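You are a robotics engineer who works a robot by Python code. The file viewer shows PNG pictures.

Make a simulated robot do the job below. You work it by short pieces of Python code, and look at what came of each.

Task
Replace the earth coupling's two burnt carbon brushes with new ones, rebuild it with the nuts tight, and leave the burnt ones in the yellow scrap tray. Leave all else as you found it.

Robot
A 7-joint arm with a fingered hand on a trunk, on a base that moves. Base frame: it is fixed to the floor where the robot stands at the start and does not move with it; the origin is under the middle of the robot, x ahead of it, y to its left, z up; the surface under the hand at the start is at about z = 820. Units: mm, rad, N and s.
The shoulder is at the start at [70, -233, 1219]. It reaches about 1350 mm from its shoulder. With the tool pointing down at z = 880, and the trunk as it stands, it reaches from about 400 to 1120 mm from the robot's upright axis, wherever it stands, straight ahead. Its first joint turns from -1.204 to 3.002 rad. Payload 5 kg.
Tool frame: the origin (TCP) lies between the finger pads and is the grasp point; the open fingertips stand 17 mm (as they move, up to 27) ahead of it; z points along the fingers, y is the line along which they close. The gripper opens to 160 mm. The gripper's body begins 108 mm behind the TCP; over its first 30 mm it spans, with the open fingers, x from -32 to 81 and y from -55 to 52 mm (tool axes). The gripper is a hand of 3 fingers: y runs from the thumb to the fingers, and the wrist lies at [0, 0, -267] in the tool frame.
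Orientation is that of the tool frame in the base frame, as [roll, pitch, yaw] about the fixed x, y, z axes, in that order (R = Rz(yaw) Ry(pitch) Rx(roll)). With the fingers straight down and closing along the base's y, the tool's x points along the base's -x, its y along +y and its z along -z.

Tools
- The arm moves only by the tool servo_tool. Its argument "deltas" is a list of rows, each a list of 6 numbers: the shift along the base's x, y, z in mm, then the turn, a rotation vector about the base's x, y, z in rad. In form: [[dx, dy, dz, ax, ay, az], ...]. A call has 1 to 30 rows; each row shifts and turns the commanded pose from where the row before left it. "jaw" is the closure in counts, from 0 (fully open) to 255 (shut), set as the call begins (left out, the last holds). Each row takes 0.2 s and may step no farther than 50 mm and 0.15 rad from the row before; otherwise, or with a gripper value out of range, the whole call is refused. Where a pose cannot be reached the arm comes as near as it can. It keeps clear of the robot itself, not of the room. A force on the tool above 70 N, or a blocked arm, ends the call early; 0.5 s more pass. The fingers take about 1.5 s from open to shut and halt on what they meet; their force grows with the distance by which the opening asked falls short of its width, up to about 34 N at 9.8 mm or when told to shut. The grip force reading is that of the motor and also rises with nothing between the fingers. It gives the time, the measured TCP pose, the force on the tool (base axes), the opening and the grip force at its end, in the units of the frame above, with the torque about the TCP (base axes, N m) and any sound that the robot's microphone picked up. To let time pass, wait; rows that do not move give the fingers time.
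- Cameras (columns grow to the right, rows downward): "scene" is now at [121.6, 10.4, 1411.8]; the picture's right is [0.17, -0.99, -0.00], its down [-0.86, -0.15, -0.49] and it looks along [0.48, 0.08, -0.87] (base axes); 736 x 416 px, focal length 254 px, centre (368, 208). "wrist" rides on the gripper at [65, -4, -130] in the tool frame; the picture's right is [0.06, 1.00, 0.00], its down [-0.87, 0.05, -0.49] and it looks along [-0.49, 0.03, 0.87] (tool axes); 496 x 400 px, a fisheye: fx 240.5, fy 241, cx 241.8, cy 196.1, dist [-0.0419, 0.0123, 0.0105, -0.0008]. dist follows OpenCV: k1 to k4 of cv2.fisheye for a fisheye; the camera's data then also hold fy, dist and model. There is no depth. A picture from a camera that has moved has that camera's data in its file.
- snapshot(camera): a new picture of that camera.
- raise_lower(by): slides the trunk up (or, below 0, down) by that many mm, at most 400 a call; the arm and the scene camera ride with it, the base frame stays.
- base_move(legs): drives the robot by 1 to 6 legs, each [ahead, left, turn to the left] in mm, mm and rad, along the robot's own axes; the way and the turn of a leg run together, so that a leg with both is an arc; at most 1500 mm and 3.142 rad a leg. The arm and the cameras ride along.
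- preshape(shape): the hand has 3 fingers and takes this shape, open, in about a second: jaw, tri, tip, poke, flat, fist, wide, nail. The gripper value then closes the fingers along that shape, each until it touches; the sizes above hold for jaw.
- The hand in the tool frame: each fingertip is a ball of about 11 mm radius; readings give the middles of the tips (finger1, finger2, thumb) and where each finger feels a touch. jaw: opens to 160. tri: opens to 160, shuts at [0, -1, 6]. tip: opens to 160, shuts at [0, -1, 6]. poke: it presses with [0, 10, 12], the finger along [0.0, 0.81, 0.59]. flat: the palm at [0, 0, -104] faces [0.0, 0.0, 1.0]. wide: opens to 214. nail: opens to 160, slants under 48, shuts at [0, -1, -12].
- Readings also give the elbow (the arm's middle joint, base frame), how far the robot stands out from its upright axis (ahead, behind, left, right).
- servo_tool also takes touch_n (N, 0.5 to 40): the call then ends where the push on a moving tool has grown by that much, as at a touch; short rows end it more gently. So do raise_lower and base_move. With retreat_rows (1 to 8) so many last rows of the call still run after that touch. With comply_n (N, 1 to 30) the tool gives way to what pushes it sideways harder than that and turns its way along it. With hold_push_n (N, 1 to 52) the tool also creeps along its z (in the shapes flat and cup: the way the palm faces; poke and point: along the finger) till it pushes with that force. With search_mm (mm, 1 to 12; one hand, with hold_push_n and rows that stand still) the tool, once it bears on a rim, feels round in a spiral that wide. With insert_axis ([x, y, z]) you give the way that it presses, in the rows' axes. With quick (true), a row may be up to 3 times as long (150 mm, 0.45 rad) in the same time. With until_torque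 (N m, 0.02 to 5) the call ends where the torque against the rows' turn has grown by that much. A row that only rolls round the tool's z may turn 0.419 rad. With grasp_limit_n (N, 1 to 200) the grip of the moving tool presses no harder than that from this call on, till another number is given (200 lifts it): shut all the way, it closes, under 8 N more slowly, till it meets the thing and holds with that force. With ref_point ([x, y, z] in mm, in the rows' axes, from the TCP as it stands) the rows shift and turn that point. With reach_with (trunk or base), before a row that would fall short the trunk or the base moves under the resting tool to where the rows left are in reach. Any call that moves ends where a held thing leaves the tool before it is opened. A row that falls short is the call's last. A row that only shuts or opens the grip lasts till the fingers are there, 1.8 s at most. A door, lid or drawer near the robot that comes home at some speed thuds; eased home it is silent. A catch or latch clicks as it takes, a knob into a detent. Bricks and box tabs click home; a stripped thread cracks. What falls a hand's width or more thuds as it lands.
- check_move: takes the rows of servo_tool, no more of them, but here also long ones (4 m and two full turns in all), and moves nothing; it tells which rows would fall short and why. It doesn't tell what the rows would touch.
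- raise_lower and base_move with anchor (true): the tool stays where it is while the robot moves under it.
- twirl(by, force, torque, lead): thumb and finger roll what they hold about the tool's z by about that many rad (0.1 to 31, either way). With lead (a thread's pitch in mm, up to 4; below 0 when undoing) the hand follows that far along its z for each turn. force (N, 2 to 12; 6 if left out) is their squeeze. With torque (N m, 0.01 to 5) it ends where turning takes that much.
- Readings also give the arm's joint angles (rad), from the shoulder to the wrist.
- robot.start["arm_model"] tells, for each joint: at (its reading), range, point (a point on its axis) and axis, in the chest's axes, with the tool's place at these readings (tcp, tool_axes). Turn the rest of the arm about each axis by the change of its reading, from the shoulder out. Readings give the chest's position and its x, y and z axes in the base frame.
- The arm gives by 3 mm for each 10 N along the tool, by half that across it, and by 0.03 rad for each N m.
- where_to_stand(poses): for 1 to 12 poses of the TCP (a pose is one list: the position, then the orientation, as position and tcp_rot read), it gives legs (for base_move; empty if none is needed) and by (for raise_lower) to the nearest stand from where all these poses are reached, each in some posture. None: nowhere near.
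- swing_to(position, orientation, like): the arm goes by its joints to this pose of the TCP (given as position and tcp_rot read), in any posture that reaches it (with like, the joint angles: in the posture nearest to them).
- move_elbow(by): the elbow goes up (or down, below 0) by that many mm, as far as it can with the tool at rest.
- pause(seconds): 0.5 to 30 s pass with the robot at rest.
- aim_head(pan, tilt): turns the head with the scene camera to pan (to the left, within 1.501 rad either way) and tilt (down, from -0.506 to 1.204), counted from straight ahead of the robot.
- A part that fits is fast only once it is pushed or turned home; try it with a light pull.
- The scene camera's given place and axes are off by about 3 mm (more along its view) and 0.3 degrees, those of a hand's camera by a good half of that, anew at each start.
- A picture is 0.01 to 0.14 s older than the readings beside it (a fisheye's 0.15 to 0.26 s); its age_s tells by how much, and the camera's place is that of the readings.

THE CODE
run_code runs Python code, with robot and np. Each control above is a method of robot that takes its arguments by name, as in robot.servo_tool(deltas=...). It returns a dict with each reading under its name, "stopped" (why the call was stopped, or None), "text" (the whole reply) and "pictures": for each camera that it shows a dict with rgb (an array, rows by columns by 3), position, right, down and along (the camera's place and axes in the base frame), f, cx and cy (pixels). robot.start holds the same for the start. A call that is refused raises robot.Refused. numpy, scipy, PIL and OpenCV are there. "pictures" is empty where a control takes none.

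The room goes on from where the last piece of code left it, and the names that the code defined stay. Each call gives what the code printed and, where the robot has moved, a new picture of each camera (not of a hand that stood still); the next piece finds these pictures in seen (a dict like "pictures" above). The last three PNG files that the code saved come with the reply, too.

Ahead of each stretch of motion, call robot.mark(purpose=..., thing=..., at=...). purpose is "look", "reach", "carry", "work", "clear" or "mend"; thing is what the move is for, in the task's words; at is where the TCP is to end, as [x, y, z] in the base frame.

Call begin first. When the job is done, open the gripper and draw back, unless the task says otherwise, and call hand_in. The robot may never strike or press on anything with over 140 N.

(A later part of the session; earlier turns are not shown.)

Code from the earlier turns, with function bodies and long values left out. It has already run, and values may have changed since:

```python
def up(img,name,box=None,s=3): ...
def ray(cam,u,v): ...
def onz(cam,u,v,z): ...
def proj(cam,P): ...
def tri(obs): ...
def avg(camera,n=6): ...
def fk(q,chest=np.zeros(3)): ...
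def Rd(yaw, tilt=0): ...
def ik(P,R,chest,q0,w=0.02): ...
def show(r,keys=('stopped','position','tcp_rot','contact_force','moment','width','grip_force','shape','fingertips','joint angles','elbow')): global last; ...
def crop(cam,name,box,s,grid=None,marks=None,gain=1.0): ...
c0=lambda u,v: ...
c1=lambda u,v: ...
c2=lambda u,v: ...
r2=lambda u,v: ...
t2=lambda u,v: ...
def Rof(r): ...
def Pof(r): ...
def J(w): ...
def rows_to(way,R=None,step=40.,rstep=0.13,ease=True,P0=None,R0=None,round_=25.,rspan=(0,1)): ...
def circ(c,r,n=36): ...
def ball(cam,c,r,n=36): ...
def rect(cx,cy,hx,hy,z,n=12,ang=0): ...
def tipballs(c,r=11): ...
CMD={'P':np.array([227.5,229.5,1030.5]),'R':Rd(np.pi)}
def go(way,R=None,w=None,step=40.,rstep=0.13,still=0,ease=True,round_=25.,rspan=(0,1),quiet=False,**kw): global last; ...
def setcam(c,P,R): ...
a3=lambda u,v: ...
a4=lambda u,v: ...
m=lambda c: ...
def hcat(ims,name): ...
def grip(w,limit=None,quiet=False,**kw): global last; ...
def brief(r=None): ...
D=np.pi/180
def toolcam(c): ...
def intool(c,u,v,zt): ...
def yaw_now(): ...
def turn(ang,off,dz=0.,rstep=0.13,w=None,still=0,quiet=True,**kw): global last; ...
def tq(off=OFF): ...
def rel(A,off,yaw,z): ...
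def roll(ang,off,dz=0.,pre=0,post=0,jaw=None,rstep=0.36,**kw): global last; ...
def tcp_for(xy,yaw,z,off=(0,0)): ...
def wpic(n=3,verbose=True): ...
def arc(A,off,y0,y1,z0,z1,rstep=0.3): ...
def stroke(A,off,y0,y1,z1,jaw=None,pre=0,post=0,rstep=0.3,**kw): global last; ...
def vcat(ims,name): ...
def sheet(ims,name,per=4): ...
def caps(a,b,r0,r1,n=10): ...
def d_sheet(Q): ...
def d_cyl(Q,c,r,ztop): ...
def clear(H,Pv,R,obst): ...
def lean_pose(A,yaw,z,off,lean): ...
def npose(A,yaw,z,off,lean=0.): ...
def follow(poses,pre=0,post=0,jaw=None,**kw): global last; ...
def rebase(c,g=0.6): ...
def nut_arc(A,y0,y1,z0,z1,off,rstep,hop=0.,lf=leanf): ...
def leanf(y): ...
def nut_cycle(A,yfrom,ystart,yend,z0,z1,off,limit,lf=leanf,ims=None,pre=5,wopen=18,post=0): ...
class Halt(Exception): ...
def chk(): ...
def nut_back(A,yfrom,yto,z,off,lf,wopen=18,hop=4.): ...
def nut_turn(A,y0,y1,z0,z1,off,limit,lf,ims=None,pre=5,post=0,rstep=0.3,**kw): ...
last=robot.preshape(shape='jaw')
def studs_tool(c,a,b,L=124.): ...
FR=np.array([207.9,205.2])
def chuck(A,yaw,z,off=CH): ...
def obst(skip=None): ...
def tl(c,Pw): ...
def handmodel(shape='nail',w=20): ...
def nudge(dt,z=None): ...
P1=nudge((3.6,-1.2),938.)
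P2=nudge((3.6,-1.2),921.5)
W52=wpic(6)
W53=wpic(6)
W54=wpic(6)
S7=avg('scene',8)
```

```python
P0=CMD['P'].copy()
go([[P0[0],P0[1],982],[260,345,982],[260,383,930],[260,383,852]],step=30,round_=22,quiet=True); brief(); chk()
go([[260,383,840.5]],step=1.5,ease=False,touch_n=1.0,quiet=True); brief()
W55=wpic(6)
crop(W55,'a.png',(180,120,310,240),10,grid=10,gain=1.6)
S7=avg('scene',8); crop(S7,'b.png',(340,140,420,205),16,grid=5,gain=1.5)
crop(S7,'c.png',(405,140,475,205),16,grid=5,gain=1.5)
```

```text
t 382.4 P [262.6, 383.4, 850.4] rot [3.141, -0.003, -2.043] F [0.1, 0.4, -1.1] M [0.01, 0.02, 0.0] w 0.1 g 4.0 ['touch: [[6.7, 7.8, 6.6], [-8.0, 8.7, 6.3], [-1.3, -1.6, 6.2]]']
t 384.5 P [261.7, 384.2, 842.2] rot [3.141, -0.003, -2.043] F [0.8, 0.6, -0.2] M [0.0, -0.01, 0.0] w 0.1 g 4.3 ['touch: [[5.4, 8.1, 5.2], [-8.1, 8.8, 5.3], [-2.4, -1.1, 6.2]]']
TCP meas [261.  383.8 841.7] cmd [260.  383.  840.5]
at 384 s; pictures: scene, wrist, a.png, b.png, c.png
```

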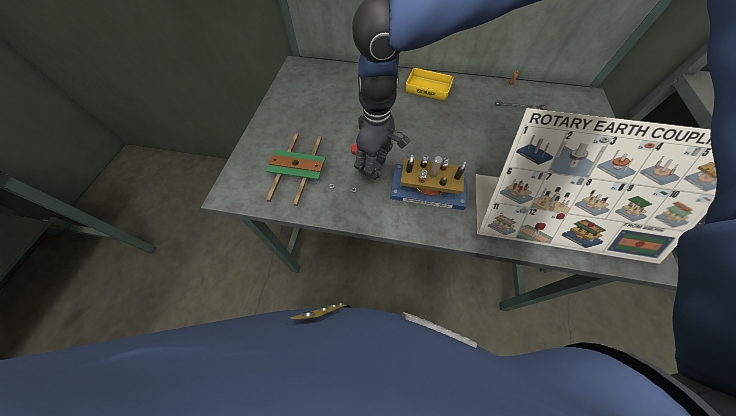

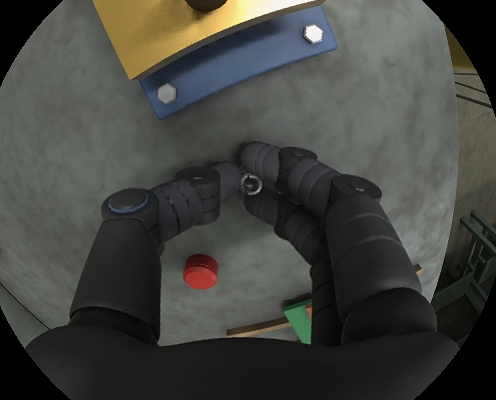

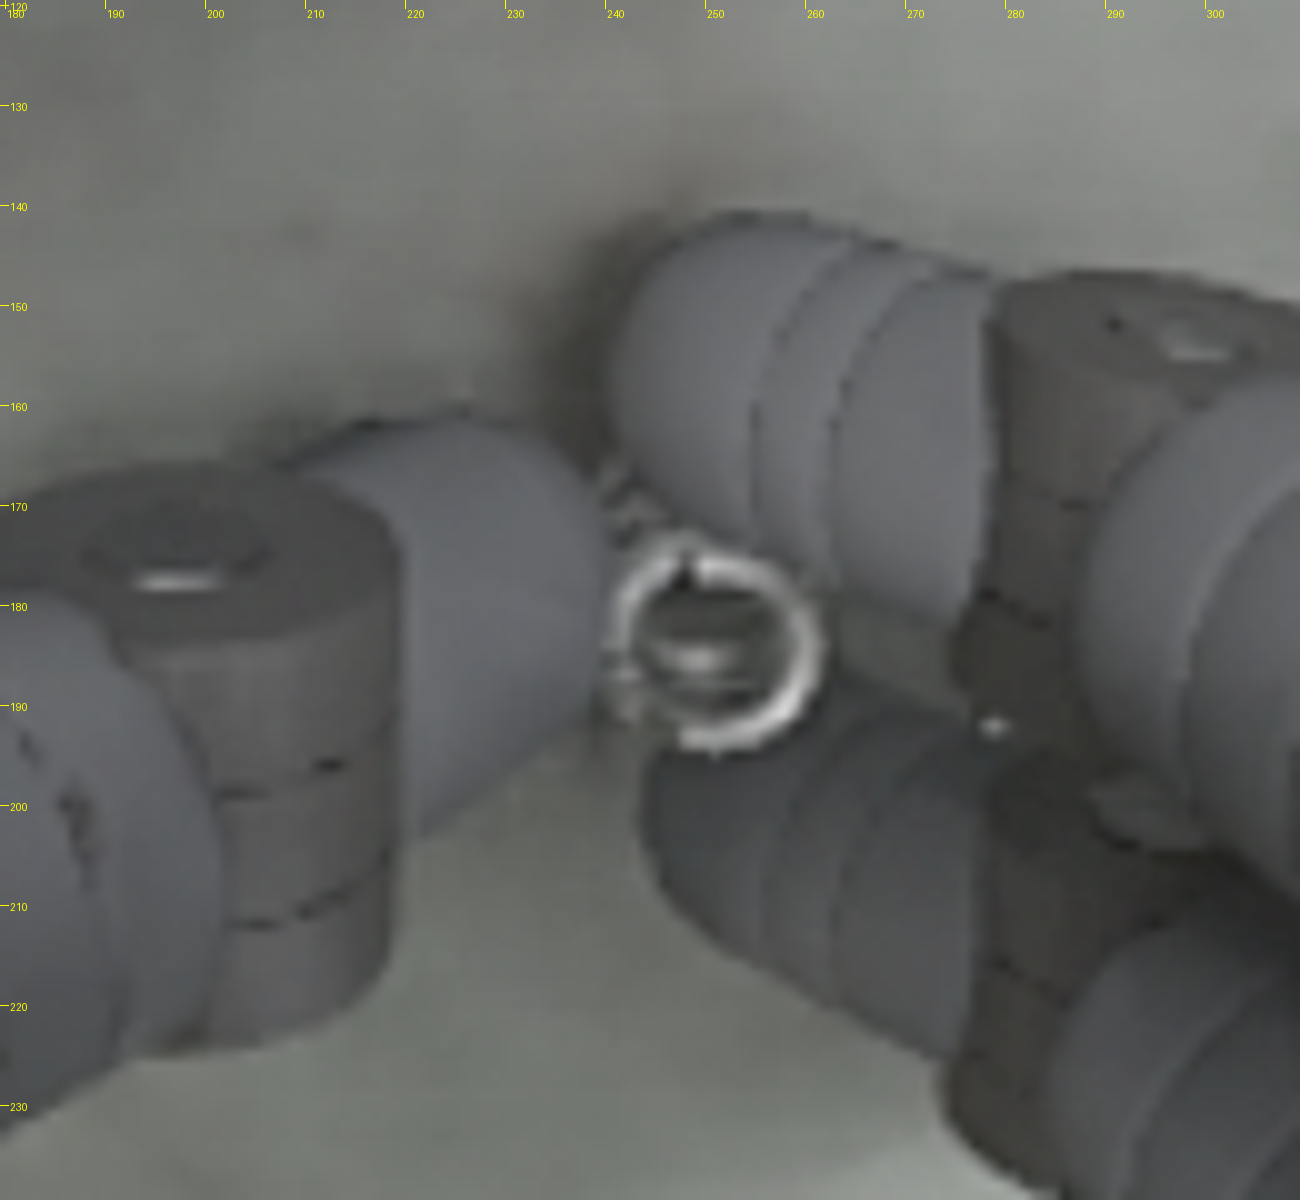

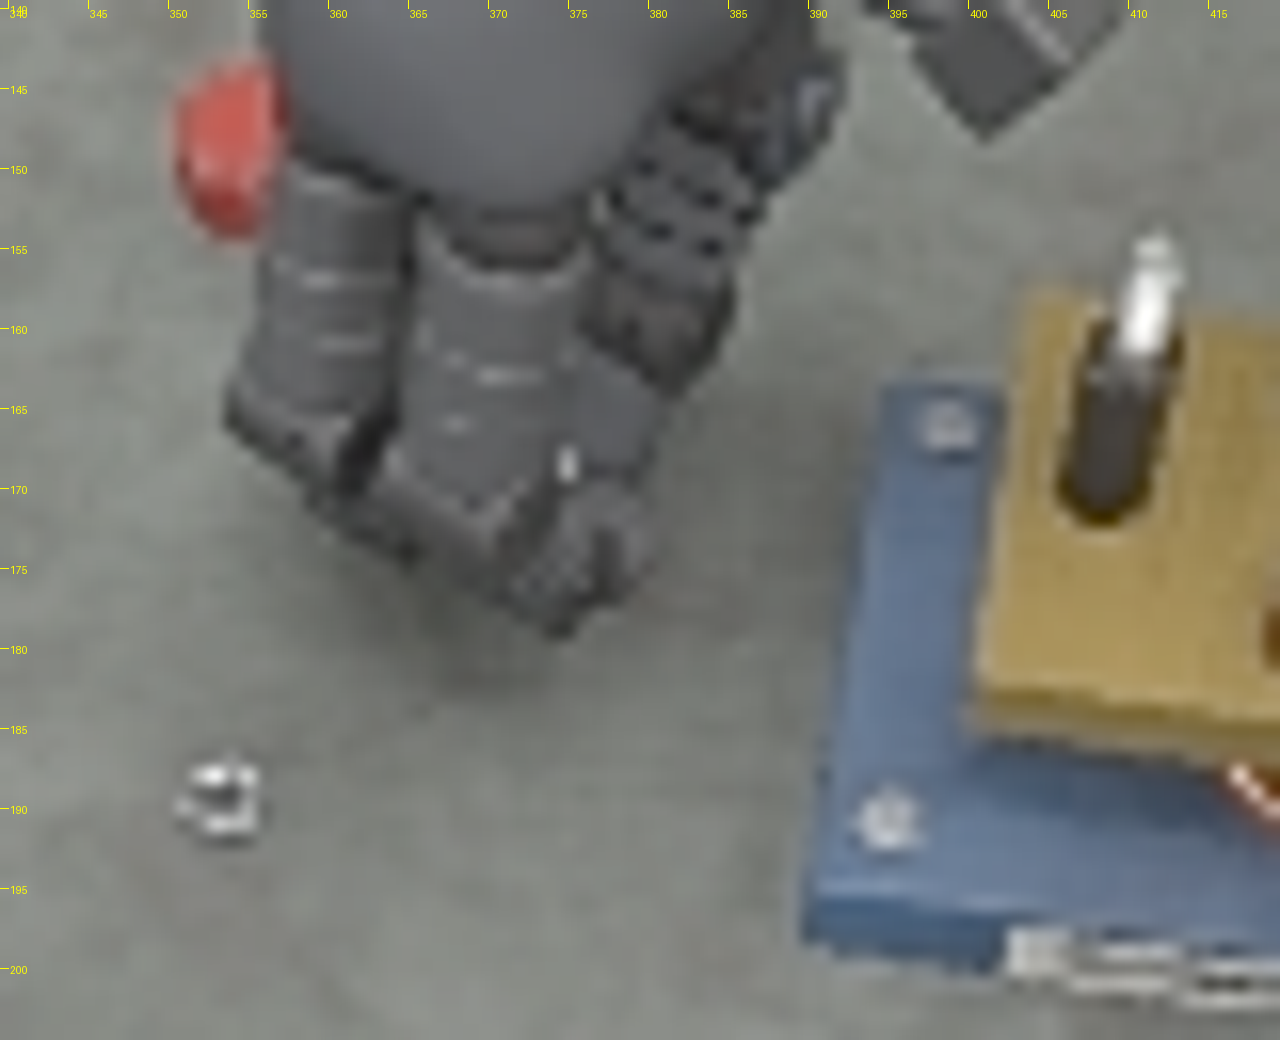

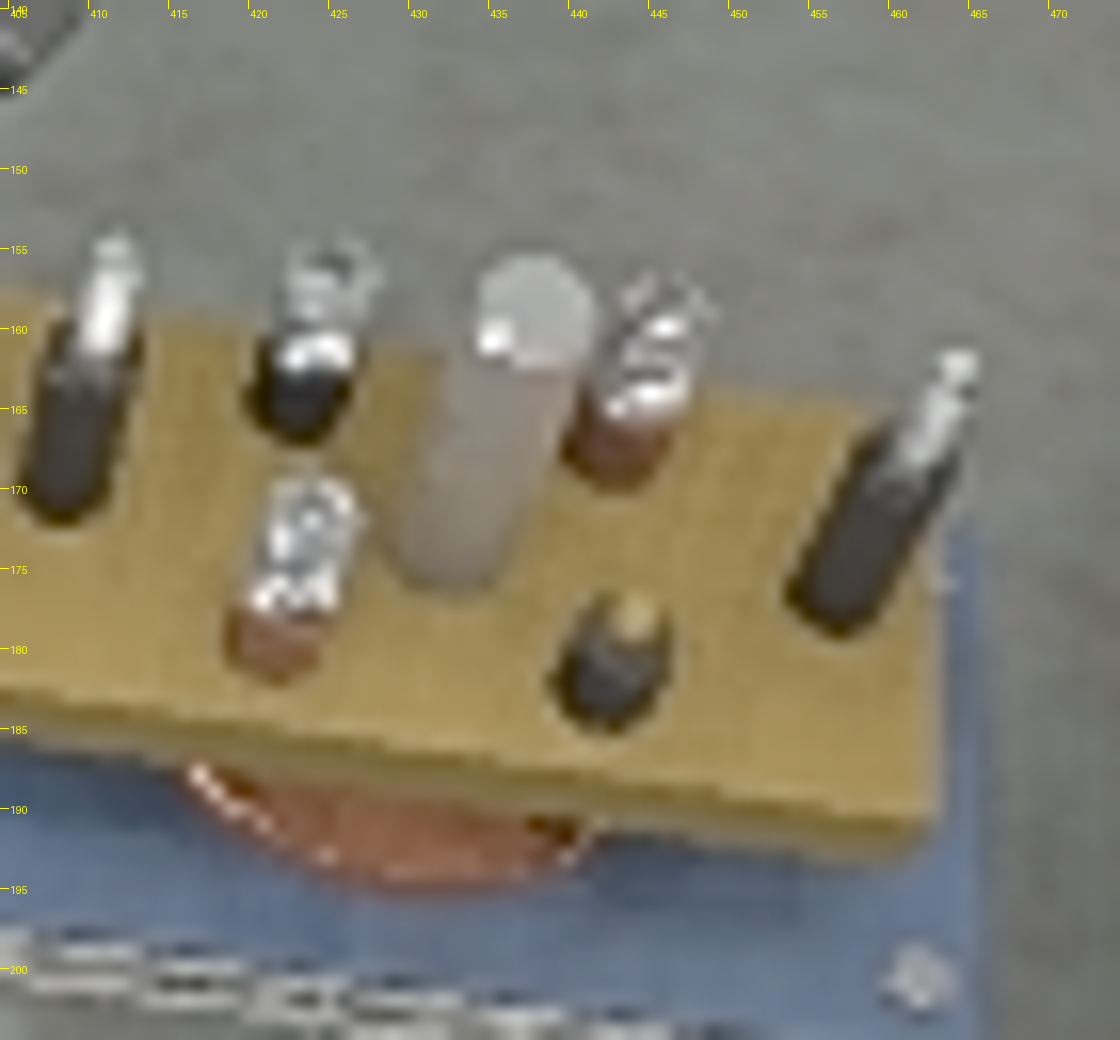

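```python
go([[260,383,838.0]],step=0.8,ease=False,touch_n=1.0,quiet=True); brief()
W56=wpic(6)
hcat([crop(W55,None,(215,150,290,220),10,grid=10,gain=1.6),crop(W56,None,(215,150,290,220),10,grid=10,gain=1.6)],'a.png')
```

```text
t 385.5 P [260.3, 384.6, 840.6] rot [3.14, -0.003, -2.043] F [0.2, 1.6, 0.4] M [0.02, 0.0, 0.02] w 0.1 g 3.8 ['touch: [[6.5, 9.2, 5.2], [-8.2, 7.8, 6.1], [-2.3, -0.2, 4.3]]', "stopped in row 3: the force on the tool changed by as much as was asked; the commanded pose now lies on the row's line, as far along as the tool got"]
TCP meas [260.6 383.3 840.5] cmd [260.3 384.6 840.6]
at 386 s; pictures: scene, wrist, a.png
```

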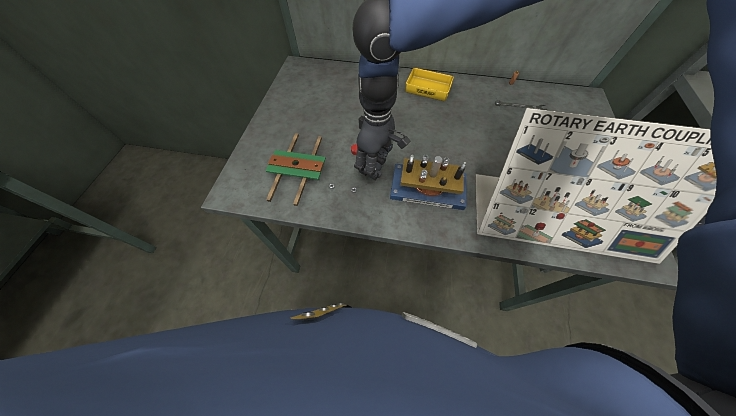

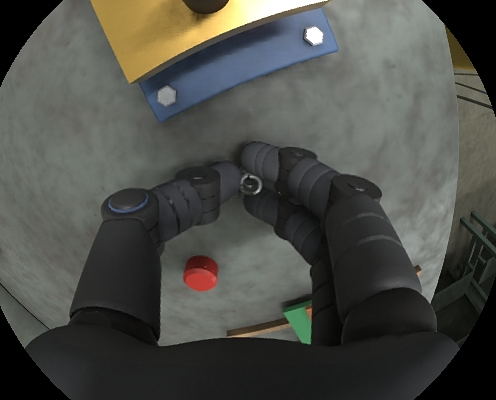

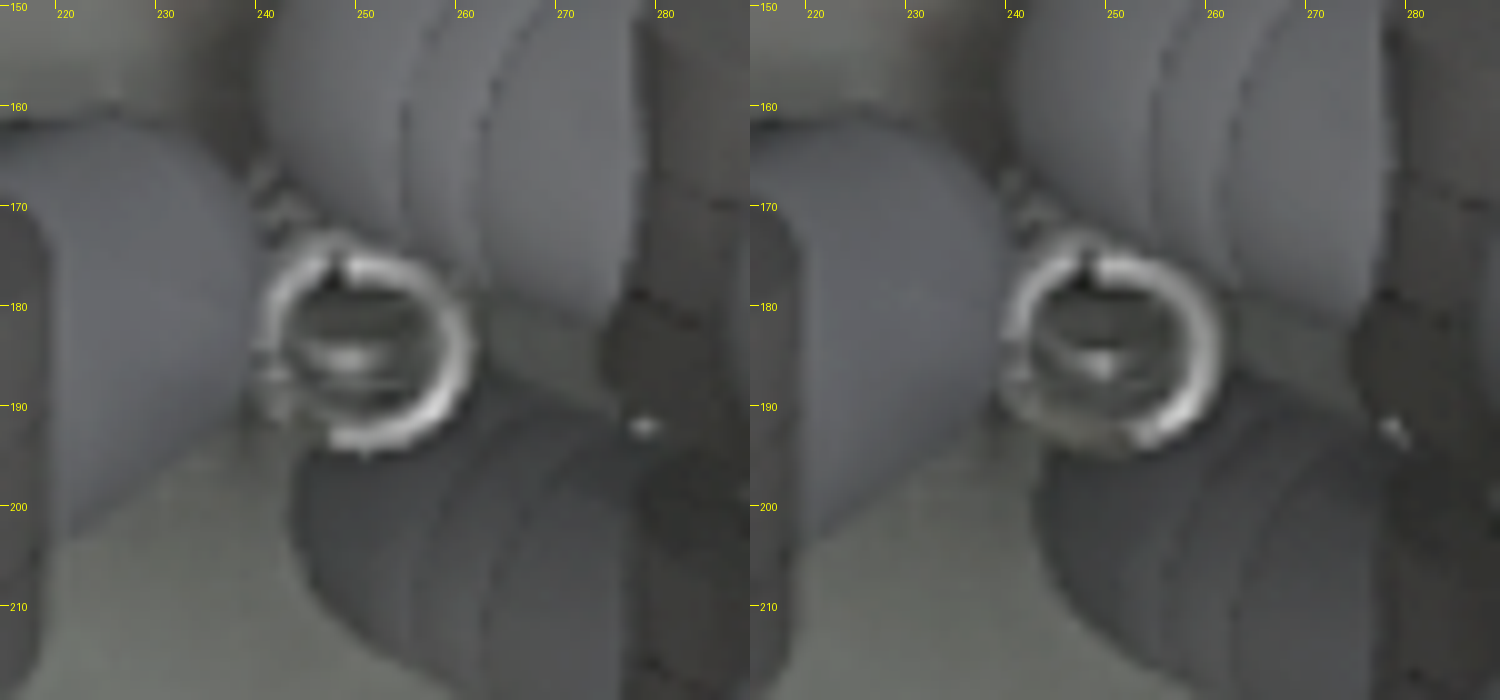

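```python
CMD['P']=np.array([260,383,840.])
robot.mark(purpose='clear',thing='spring of the first burnt brush',at=[260.,383.,880.])
grip(20,quiet=True); brief()
W57=wpic(6)
crop(W57,'a.png',(180,120,310,240),10,grid=10,gain=1.6,marks=[circ(W57['P']+W57['R']@np.array([0,3.3,1.]),7)])
```

```text
t 387.0 P [260.3, 384.6, 840.4] rot [3.141, -0.003, -2.043] F [0.0, 0.2, -0.6] M [-0.03, 0.0, -0.02] w 18.3 g 0.1 ['mean force: [0.15, -0.12, 0.1]']
TCP meas [260.6 383.4 840.4] cmd [260. 383. 840.]
at 387 s; pictures: scene, wrist, a.png
```

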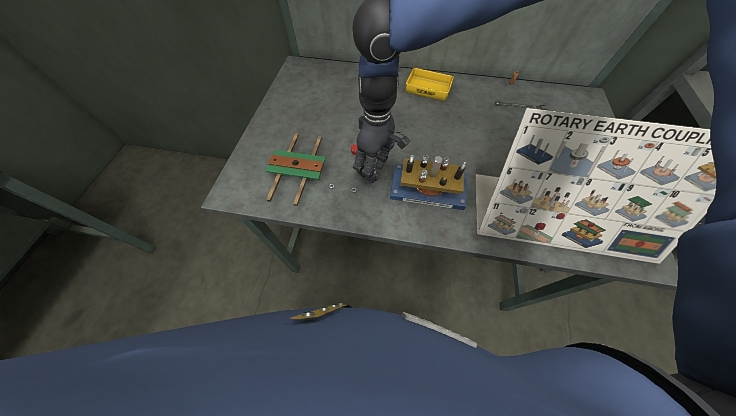

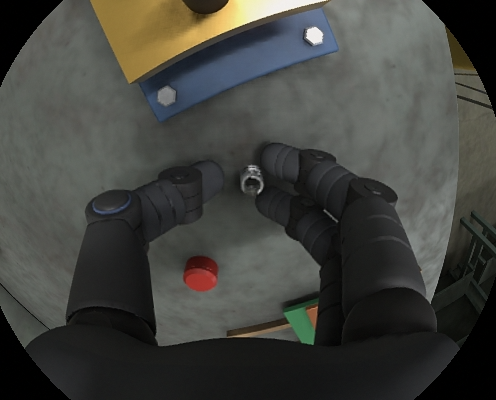

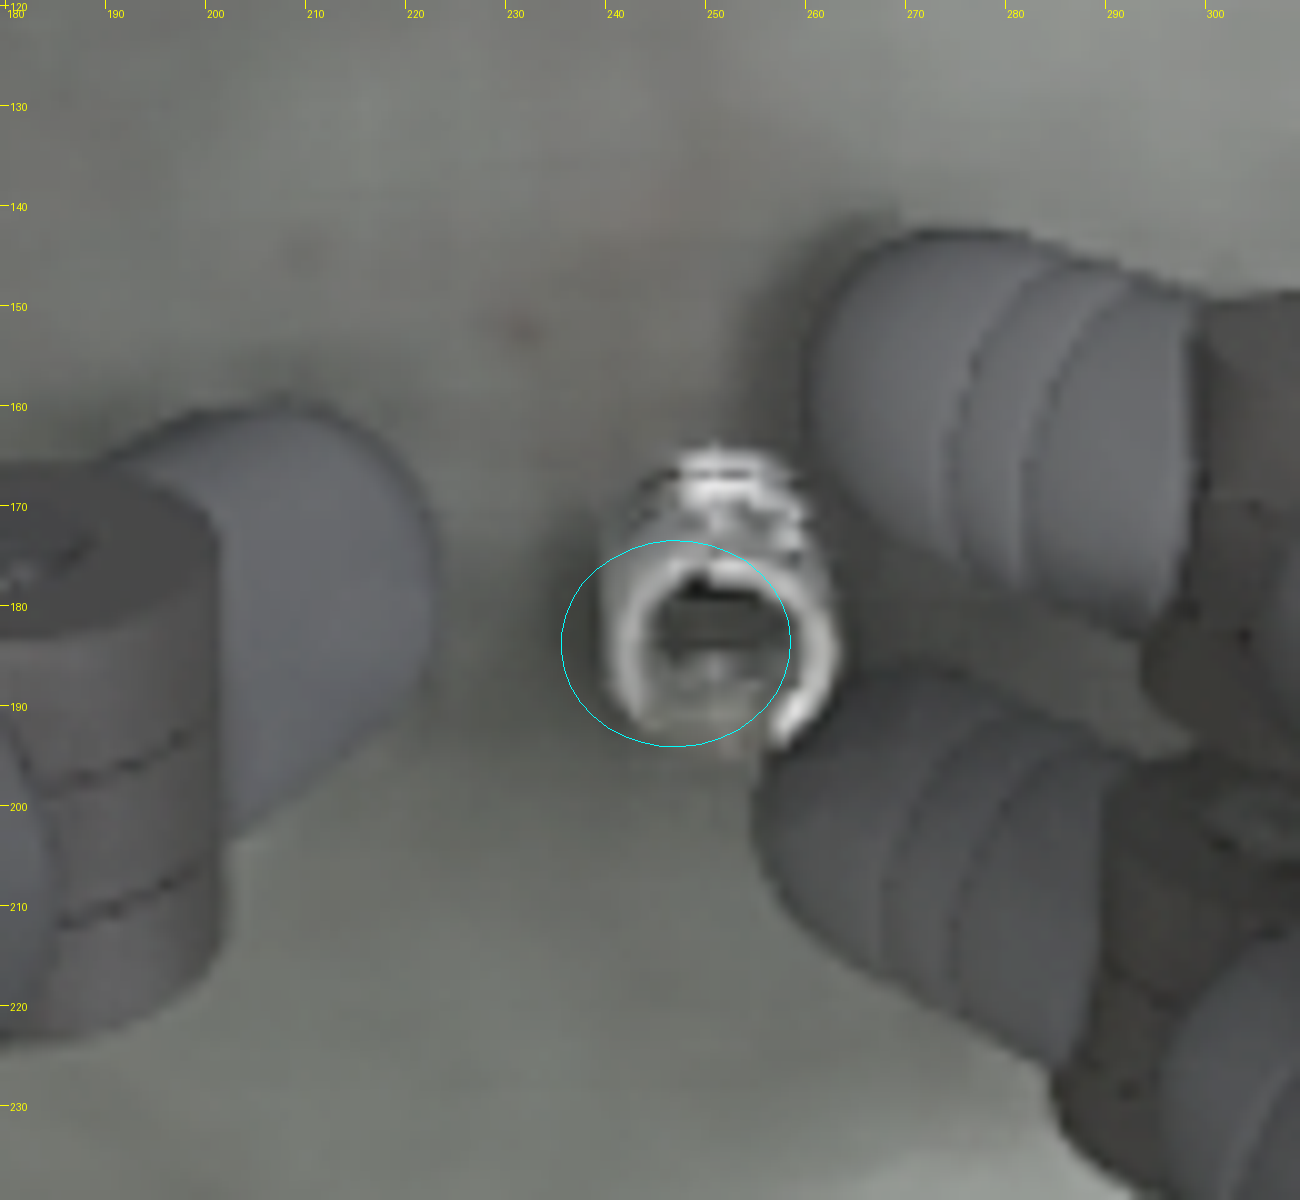

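```python
c=W57
b=onz(c,251.3,173.5,820.7); print('spring foot',b,tl(c,b))
for z in (838,839,840,841): print(z,onz(c,252,184.8,z).round(1))
SP1=b[:2].copy(); SP1_T=c['Pm'].copy()
Pa=nudge((-0.5,1.5),852.)
go([Pa,[Pa[0],Pa[1],880]],step=12,quiet=True); chk()
robot.mark(purpose='reach',thing='first burnt brush',at=[210.3,200.3,904.5])
go([[258,378,930],[252,345,980],[210.2,200.6,980],[210.2,200.6,935]],step=32,round_=22,quiet=True); brief(); chk()
W58=wpic(6)
crop(W58,'a.png',(160,100,320,250),9,grid=10,gain=1.6,marks=[circ(np.r_[(W58['P']+W58['R']@np.array([0,3.3,0]))[:2],z],8) for z in (885,900)])
```

```text
spring foot [254.685 388.984 820.7  ] [-1.1  6.6 19.7]
838 [254.8 388.9 838. ]
839 [254.7 388.4 839. ]
840 [254.5 387.9 840. ]
841 [254.4 387.4 841. ]
t 391.2 P [211.5, 200.6, 934.7] rot [3.141, -0.003, -2.043] F [0.8, -0.1, -0.7] M [0.0, 0.03, 0.03] w 17.9 g 0.0 []
TCP meas [211.6 200.4 934.5] cmd [210.2 200.6 935. ]
at 391 s; pictures: scene, wrist, a.png
```

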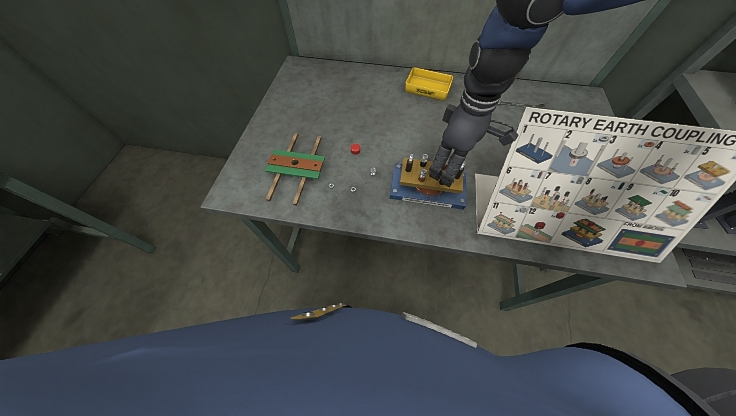

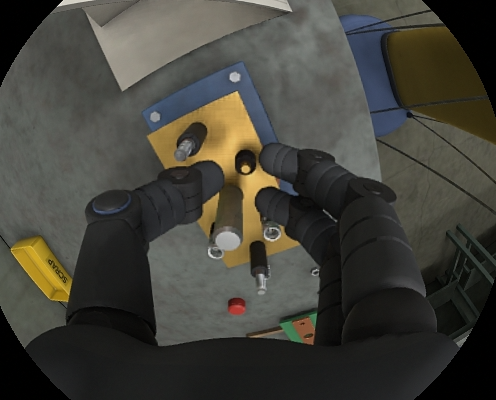

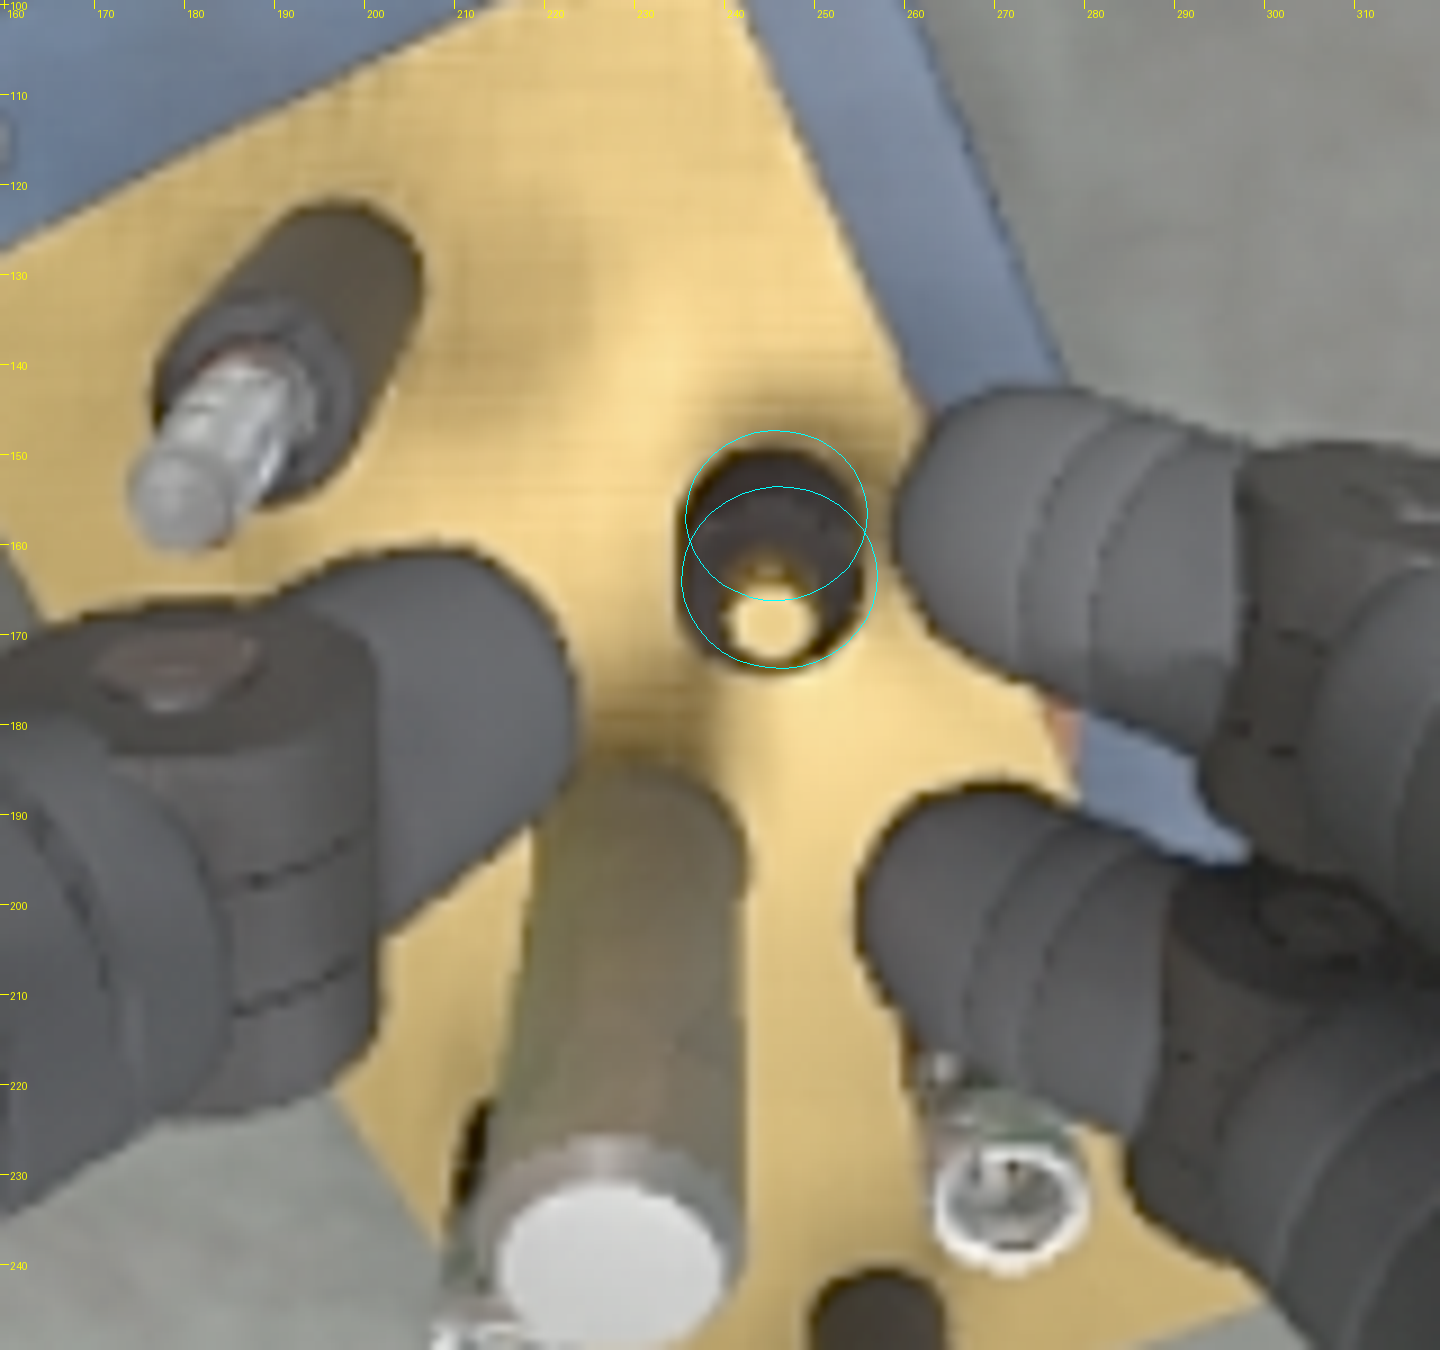

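```python
c=W58
for nm,(u,v,z) in dict(base=(244.8,158.3,885),top=(245,164.7,899),nub=(245,168.6,906.5),sp=(187.7,144.3,921),tip=(179.8,155,944),FL=(271.8,233.6,919)).items():
    p=onz(c,u,v,z); print(nm,p.round(1),tl(c,p))
P1=nudge((-1.0,-1.6),922.); P2=nudge((-1.0,-1.6),903.0)
go([P1,P2],step=5,round_=4,touch_n=2,quiet=True); brief()
W59=wpic(6)
crop(W59,'a.png',(150,120,320,250),9,grid=10,gain=1.8,marks=[circ(np.r_[(W59['P']+W59['R']@np.array([0,4,0]))[:2],z],7.7) for z in (885,899)])
```

```text
base [209.4 204.4 885. ] [-1.4  2.6 49.5]
top [209.4 204.3 899. ] [-1.2  2.5 35.5]
nub [209.5 204.2 906.5] [-1.2  2.4 28. ]
sp [233.7 168.5 921. ] [ 19.7 -35.4  13.5]
tip [232.9 167.8 944. ] [ 20.7 -34.9  -9.5]
FL [209.7 257.1 919. ] [-48.3  26.3  15.4]
t 393.6 P [211.8, 202.1, 904.8] rot [3.141, -0.003, -2.043] F [0.4, 1.8, 0.7] M [0.02, 0.0, -0.04] w 19.9 g 0.1 ['touch: [-, [-17.2, 19.2, 19.3], -]', "stopped in row 9: the force on the tool changed by as much as was asked; the commanded pose now lies on the row's line, as far along as the tool got"]
TCP meas [212.3 201.8 904.9] cmd [211.8 202.1 904.8]
at 394 s; pictures: scene, wrist, a.png
```

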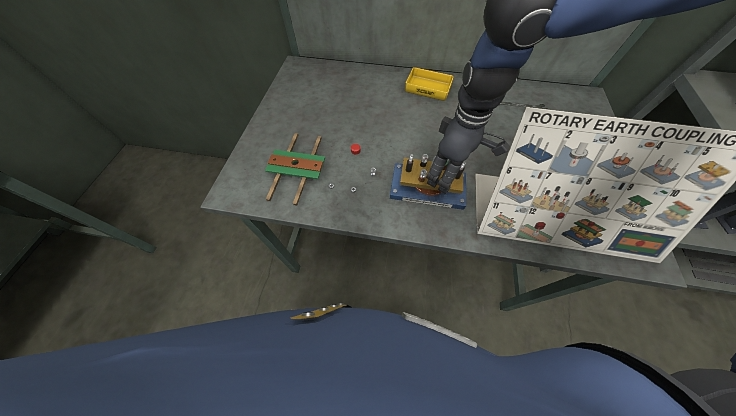

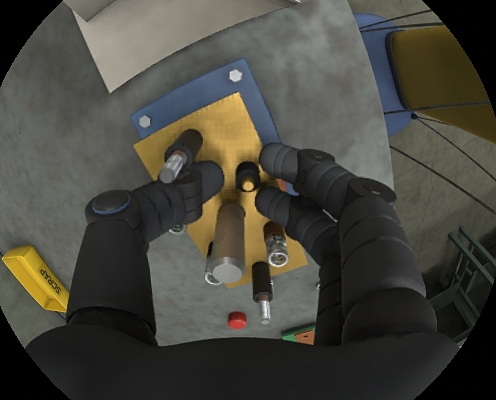

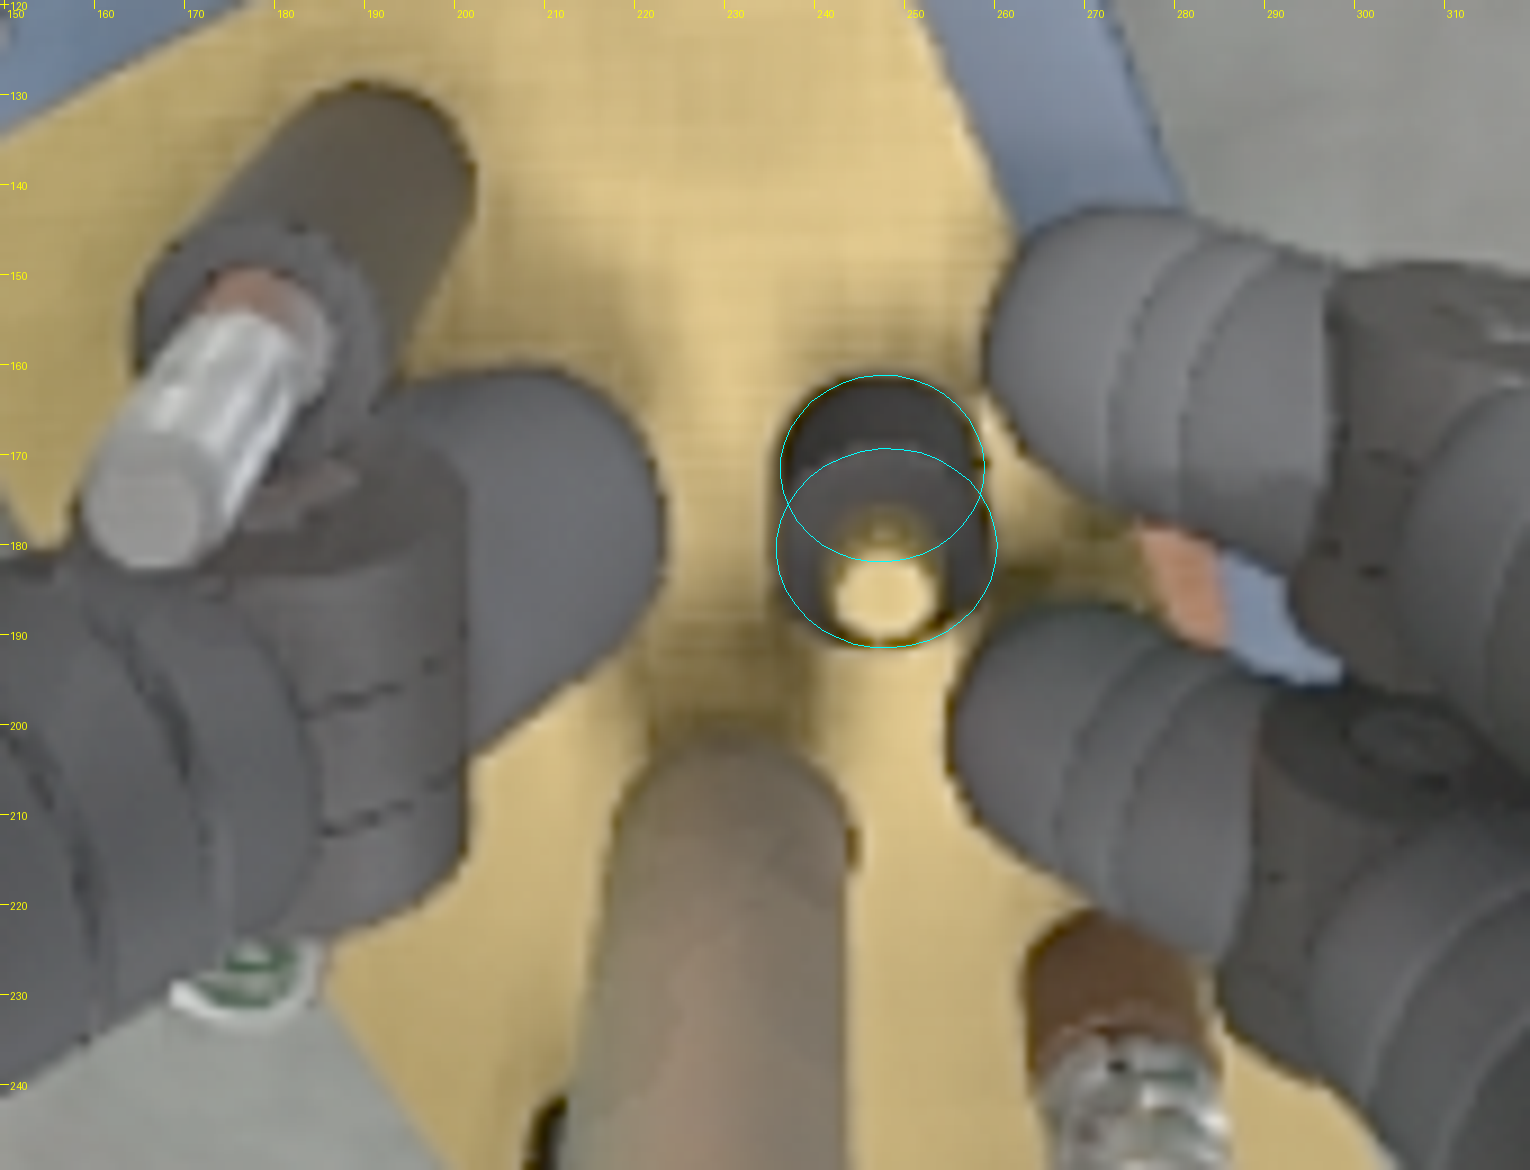

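```python
CMD['P']=np.array([P2[0],P2[1],904.5]); FR_SEAT=W59['Pm'].copy(); print(CMD['P'])
grip(0,limit=5,quiet=True); brief()
go([],still=2,quiet=True); brief(); print(last['fingertips'])
W60=wpic(6)
robot.mark(purpose='carry',thing='first burnt brush',at=[668.,256.,868.])
go([CMD['P']+[0,0,16]],step=5,touch_n=6,quiet=True); brief(); print(last['fingertips'])
W61=wpic(6)
hcat([crop(W,None,(205,135,295,225),9,grid=10,gain=1.8) for W in (W60,W61)],'a.png')
S7=avg('scene',8); crop(S7,'b.png',(405,140,475,205),16,grid=5,gain=1.5)
```

```text
[212.08  200.765 904.5  ]
t 395.1 P [212.7, 201.2, 905.4] rot [3.141, -0.002, -2.043] F [0.9, 0.5, 2.0] M [0.01, -0.06, -0.04] w 0.1 g 4.7 ['mean force: [0.36, 0.18, 1.5]', 'touch: [[7.4, 7.4, 6.1], [-8.1, 7.0, 6.9], [0.3, -6.3, 9.3]]']
t 395.8 P [212.6, 201.2, 905.3] rot [3.14, -0.002, -2.043] F [0.2, -0.1, 1.9] M [0.04, -0.01, 0.01] w 0.1 g 5.0 ['mean force: [0.34, 0.42, 1.83]', 'touch: [[6.4, 6.8, 6.3], [-9.7, 6.8, 8.1], [0.1, -4.9, 7.7]]']
[[14.9, 10.6, 7.0], [-14.6, 10.4, 7.1], [-0.7, -13.5, 5.2]]
TCP meas [212.8 201.3 905.5] cmd [212.1 200.8 904.5]
t 397.1 P [213.3, 201.9, 921.7] rot [3.14, -0.003, -2.043] F [-1.1, 0.5, -0.3] M [-0.01, 0.03, -0.02] w 0.1 g 5.5 ['touch: [[7.7, 7.1, 7.6], [-7.7, 7.4, 7.2], [0.1, -3.2, 6.2]]']
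[[14.9, 10.6, 7.0], [-14.9, 11.3, 6.8], [0.0, -12.9, 6.0]]
TCP meas [214.  201.8 921.8] cmd [212.1 200.8 920.5]
at 397 s; pictures: scene, wrist, a.png, b.png
```

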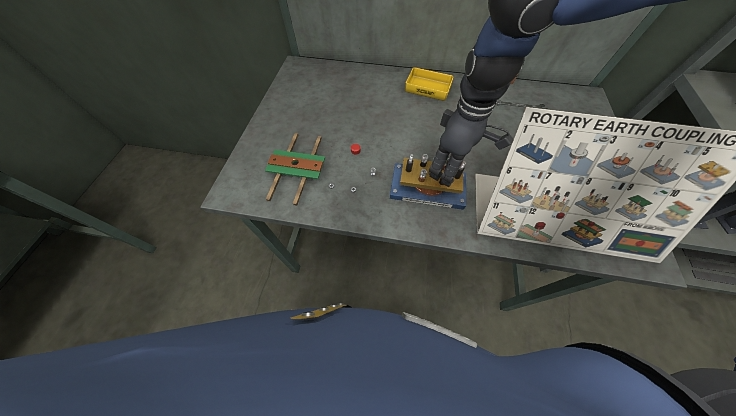

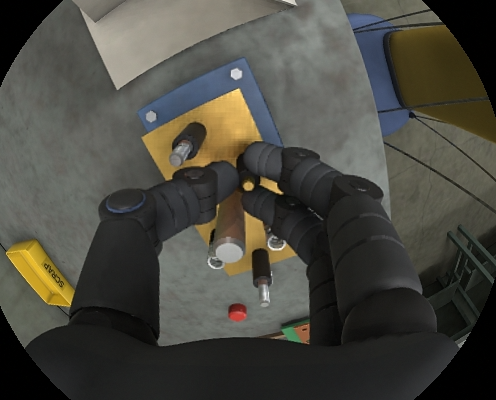

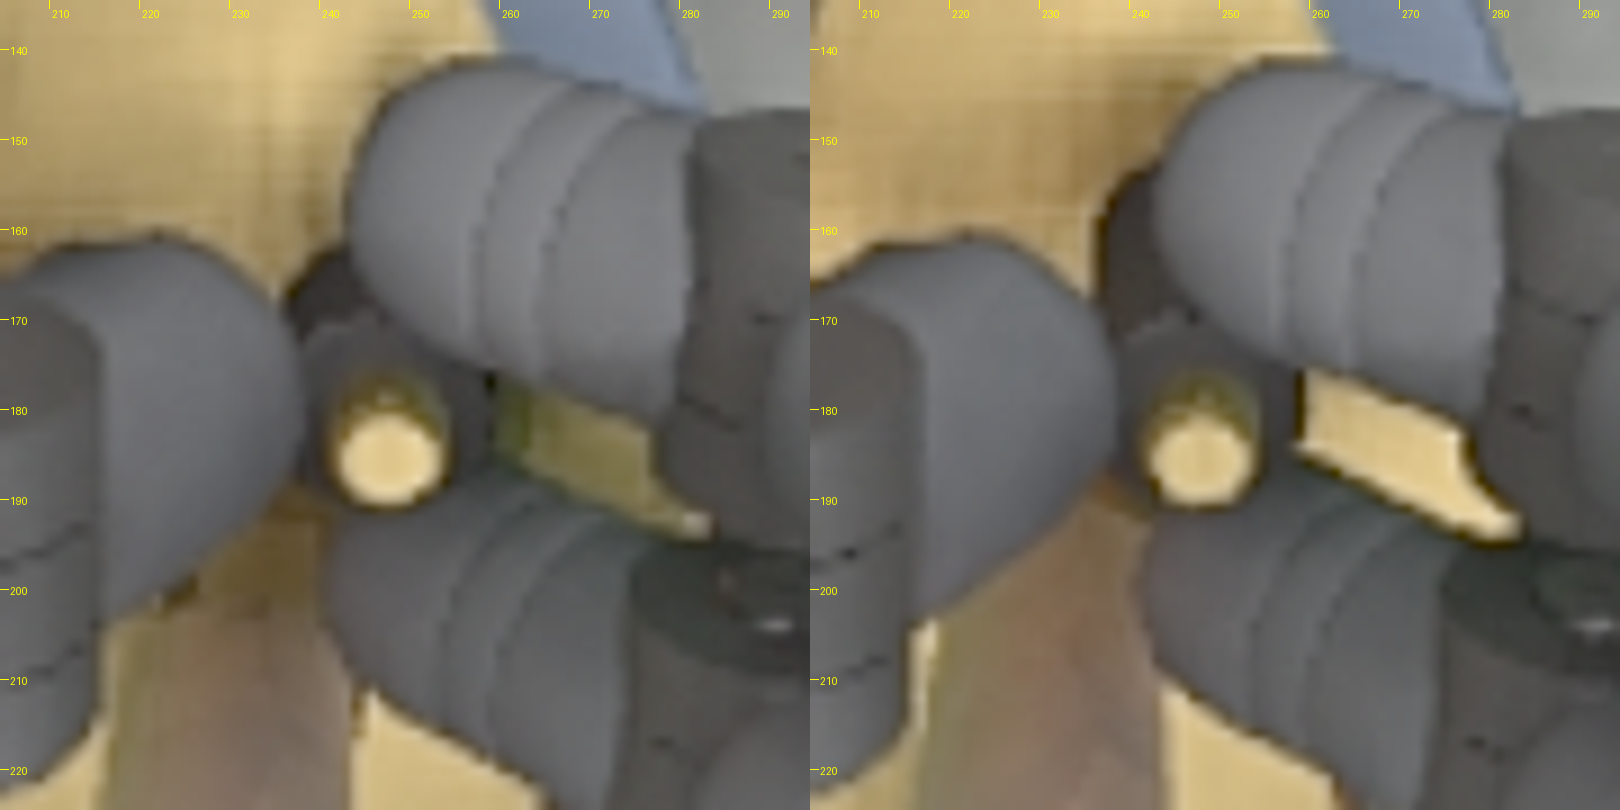

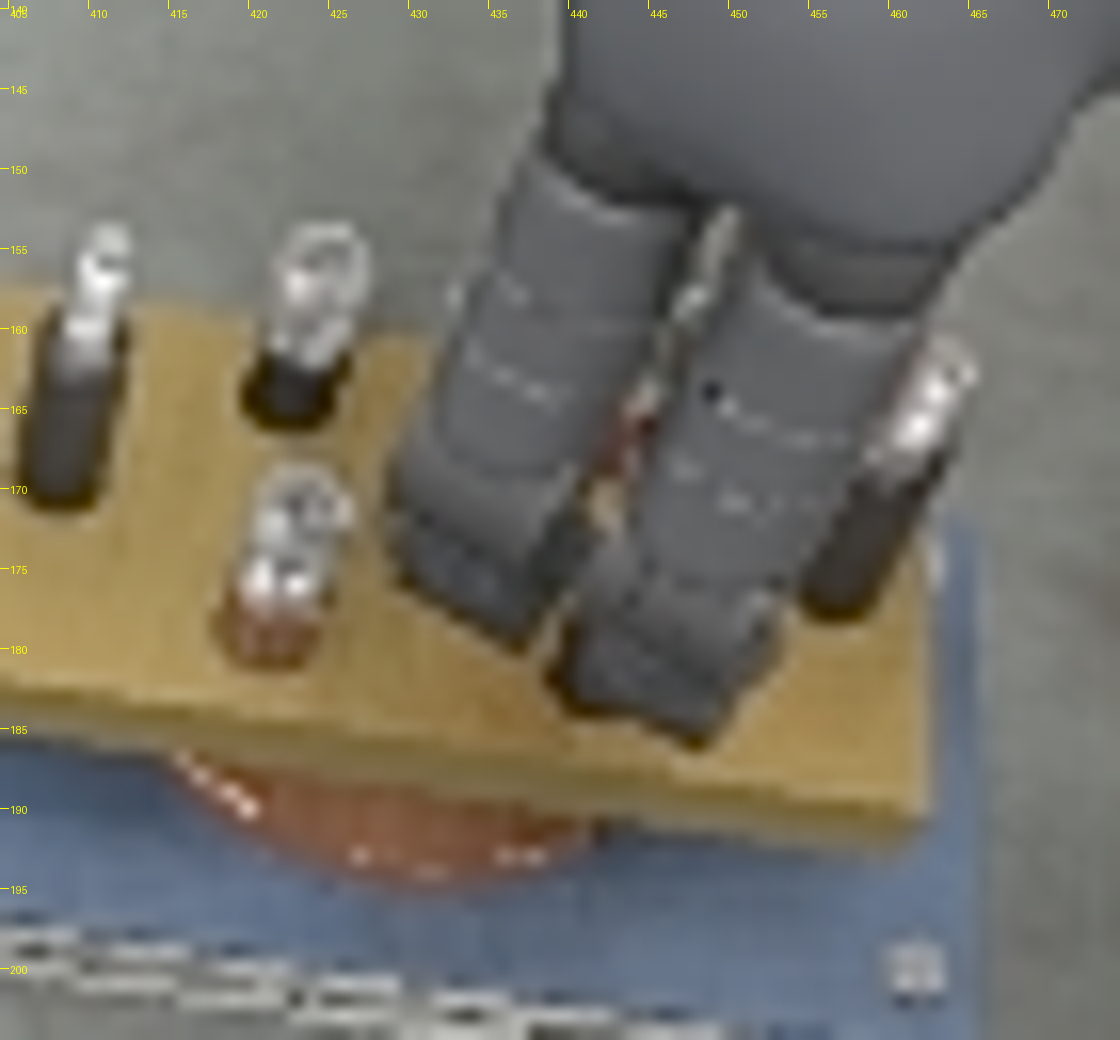

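```python
P0=CMD['P'].copy()
go([[P0[0]-1.2,P0[1]-0.3,945]],step=8,quiet=True); brief(); chk()
way=[[P0[0]-1.2,P0[1]-0.3,1012],[560,275,1012],[668,285,990],[668,285,940]]
rows=rows_to(way,Rd(180*D),40.,0.13,True,P0=CMD['P'],R0=CMD['R'],round_=25.,rspan=(0.15,0.9))
print(len(rows),robot.check_move(deltas=rows)['text'][:400])
go(way,R=Rd(180*D),step=40,rspan=(0.15,0.9),quiet=True); brief(); chk()
W62=wpic(6)
crop(W62,'a.png',(0,0,496,400),3,grid=20,gain=1.3)
S7=avg('scene',8); crop(S7,'b.png',(385,50,545,200),9,grid=10,gain=1.3)
```

```text
t 398.4 P [212.2, 199.3, 945.3] rot [3.141, -0.002, -2.043] F [-0.4, 0.7, -0.4] M [0.0, 0.0, -0.01] w 0.1 g 5.2 ['touch: [[6.5, 6.3, 6.7], [-8.0, 7.1, 6.6], [-0.6, -3.0, 5.9]]']
16 every row is in reach
fingertips at the last pose, as now bent (base frame): [[654.0, 297.0, 934.0], [684.0, 298.0, 934.0], [669.0, 273.0, 936.0]]
t 402.1 P [669.0, 287.9, 941.6] rot [-3.141, -0.007, -3.141] F [-0.6, 0.0, 0.7] M [-0.04, 0.01, 0.02] w 0.1 g 5.2 ['touch: [[6.8, 7.2, 6.9], [-7.8, 7.1, 7.4], [0.0, -3.0, 6.1]]']
TCP meas [669.3 288.2 940.8] cmd [668. 285. 940.]
at 402 s; pictures: scene, wrist, a.png, b.png
```

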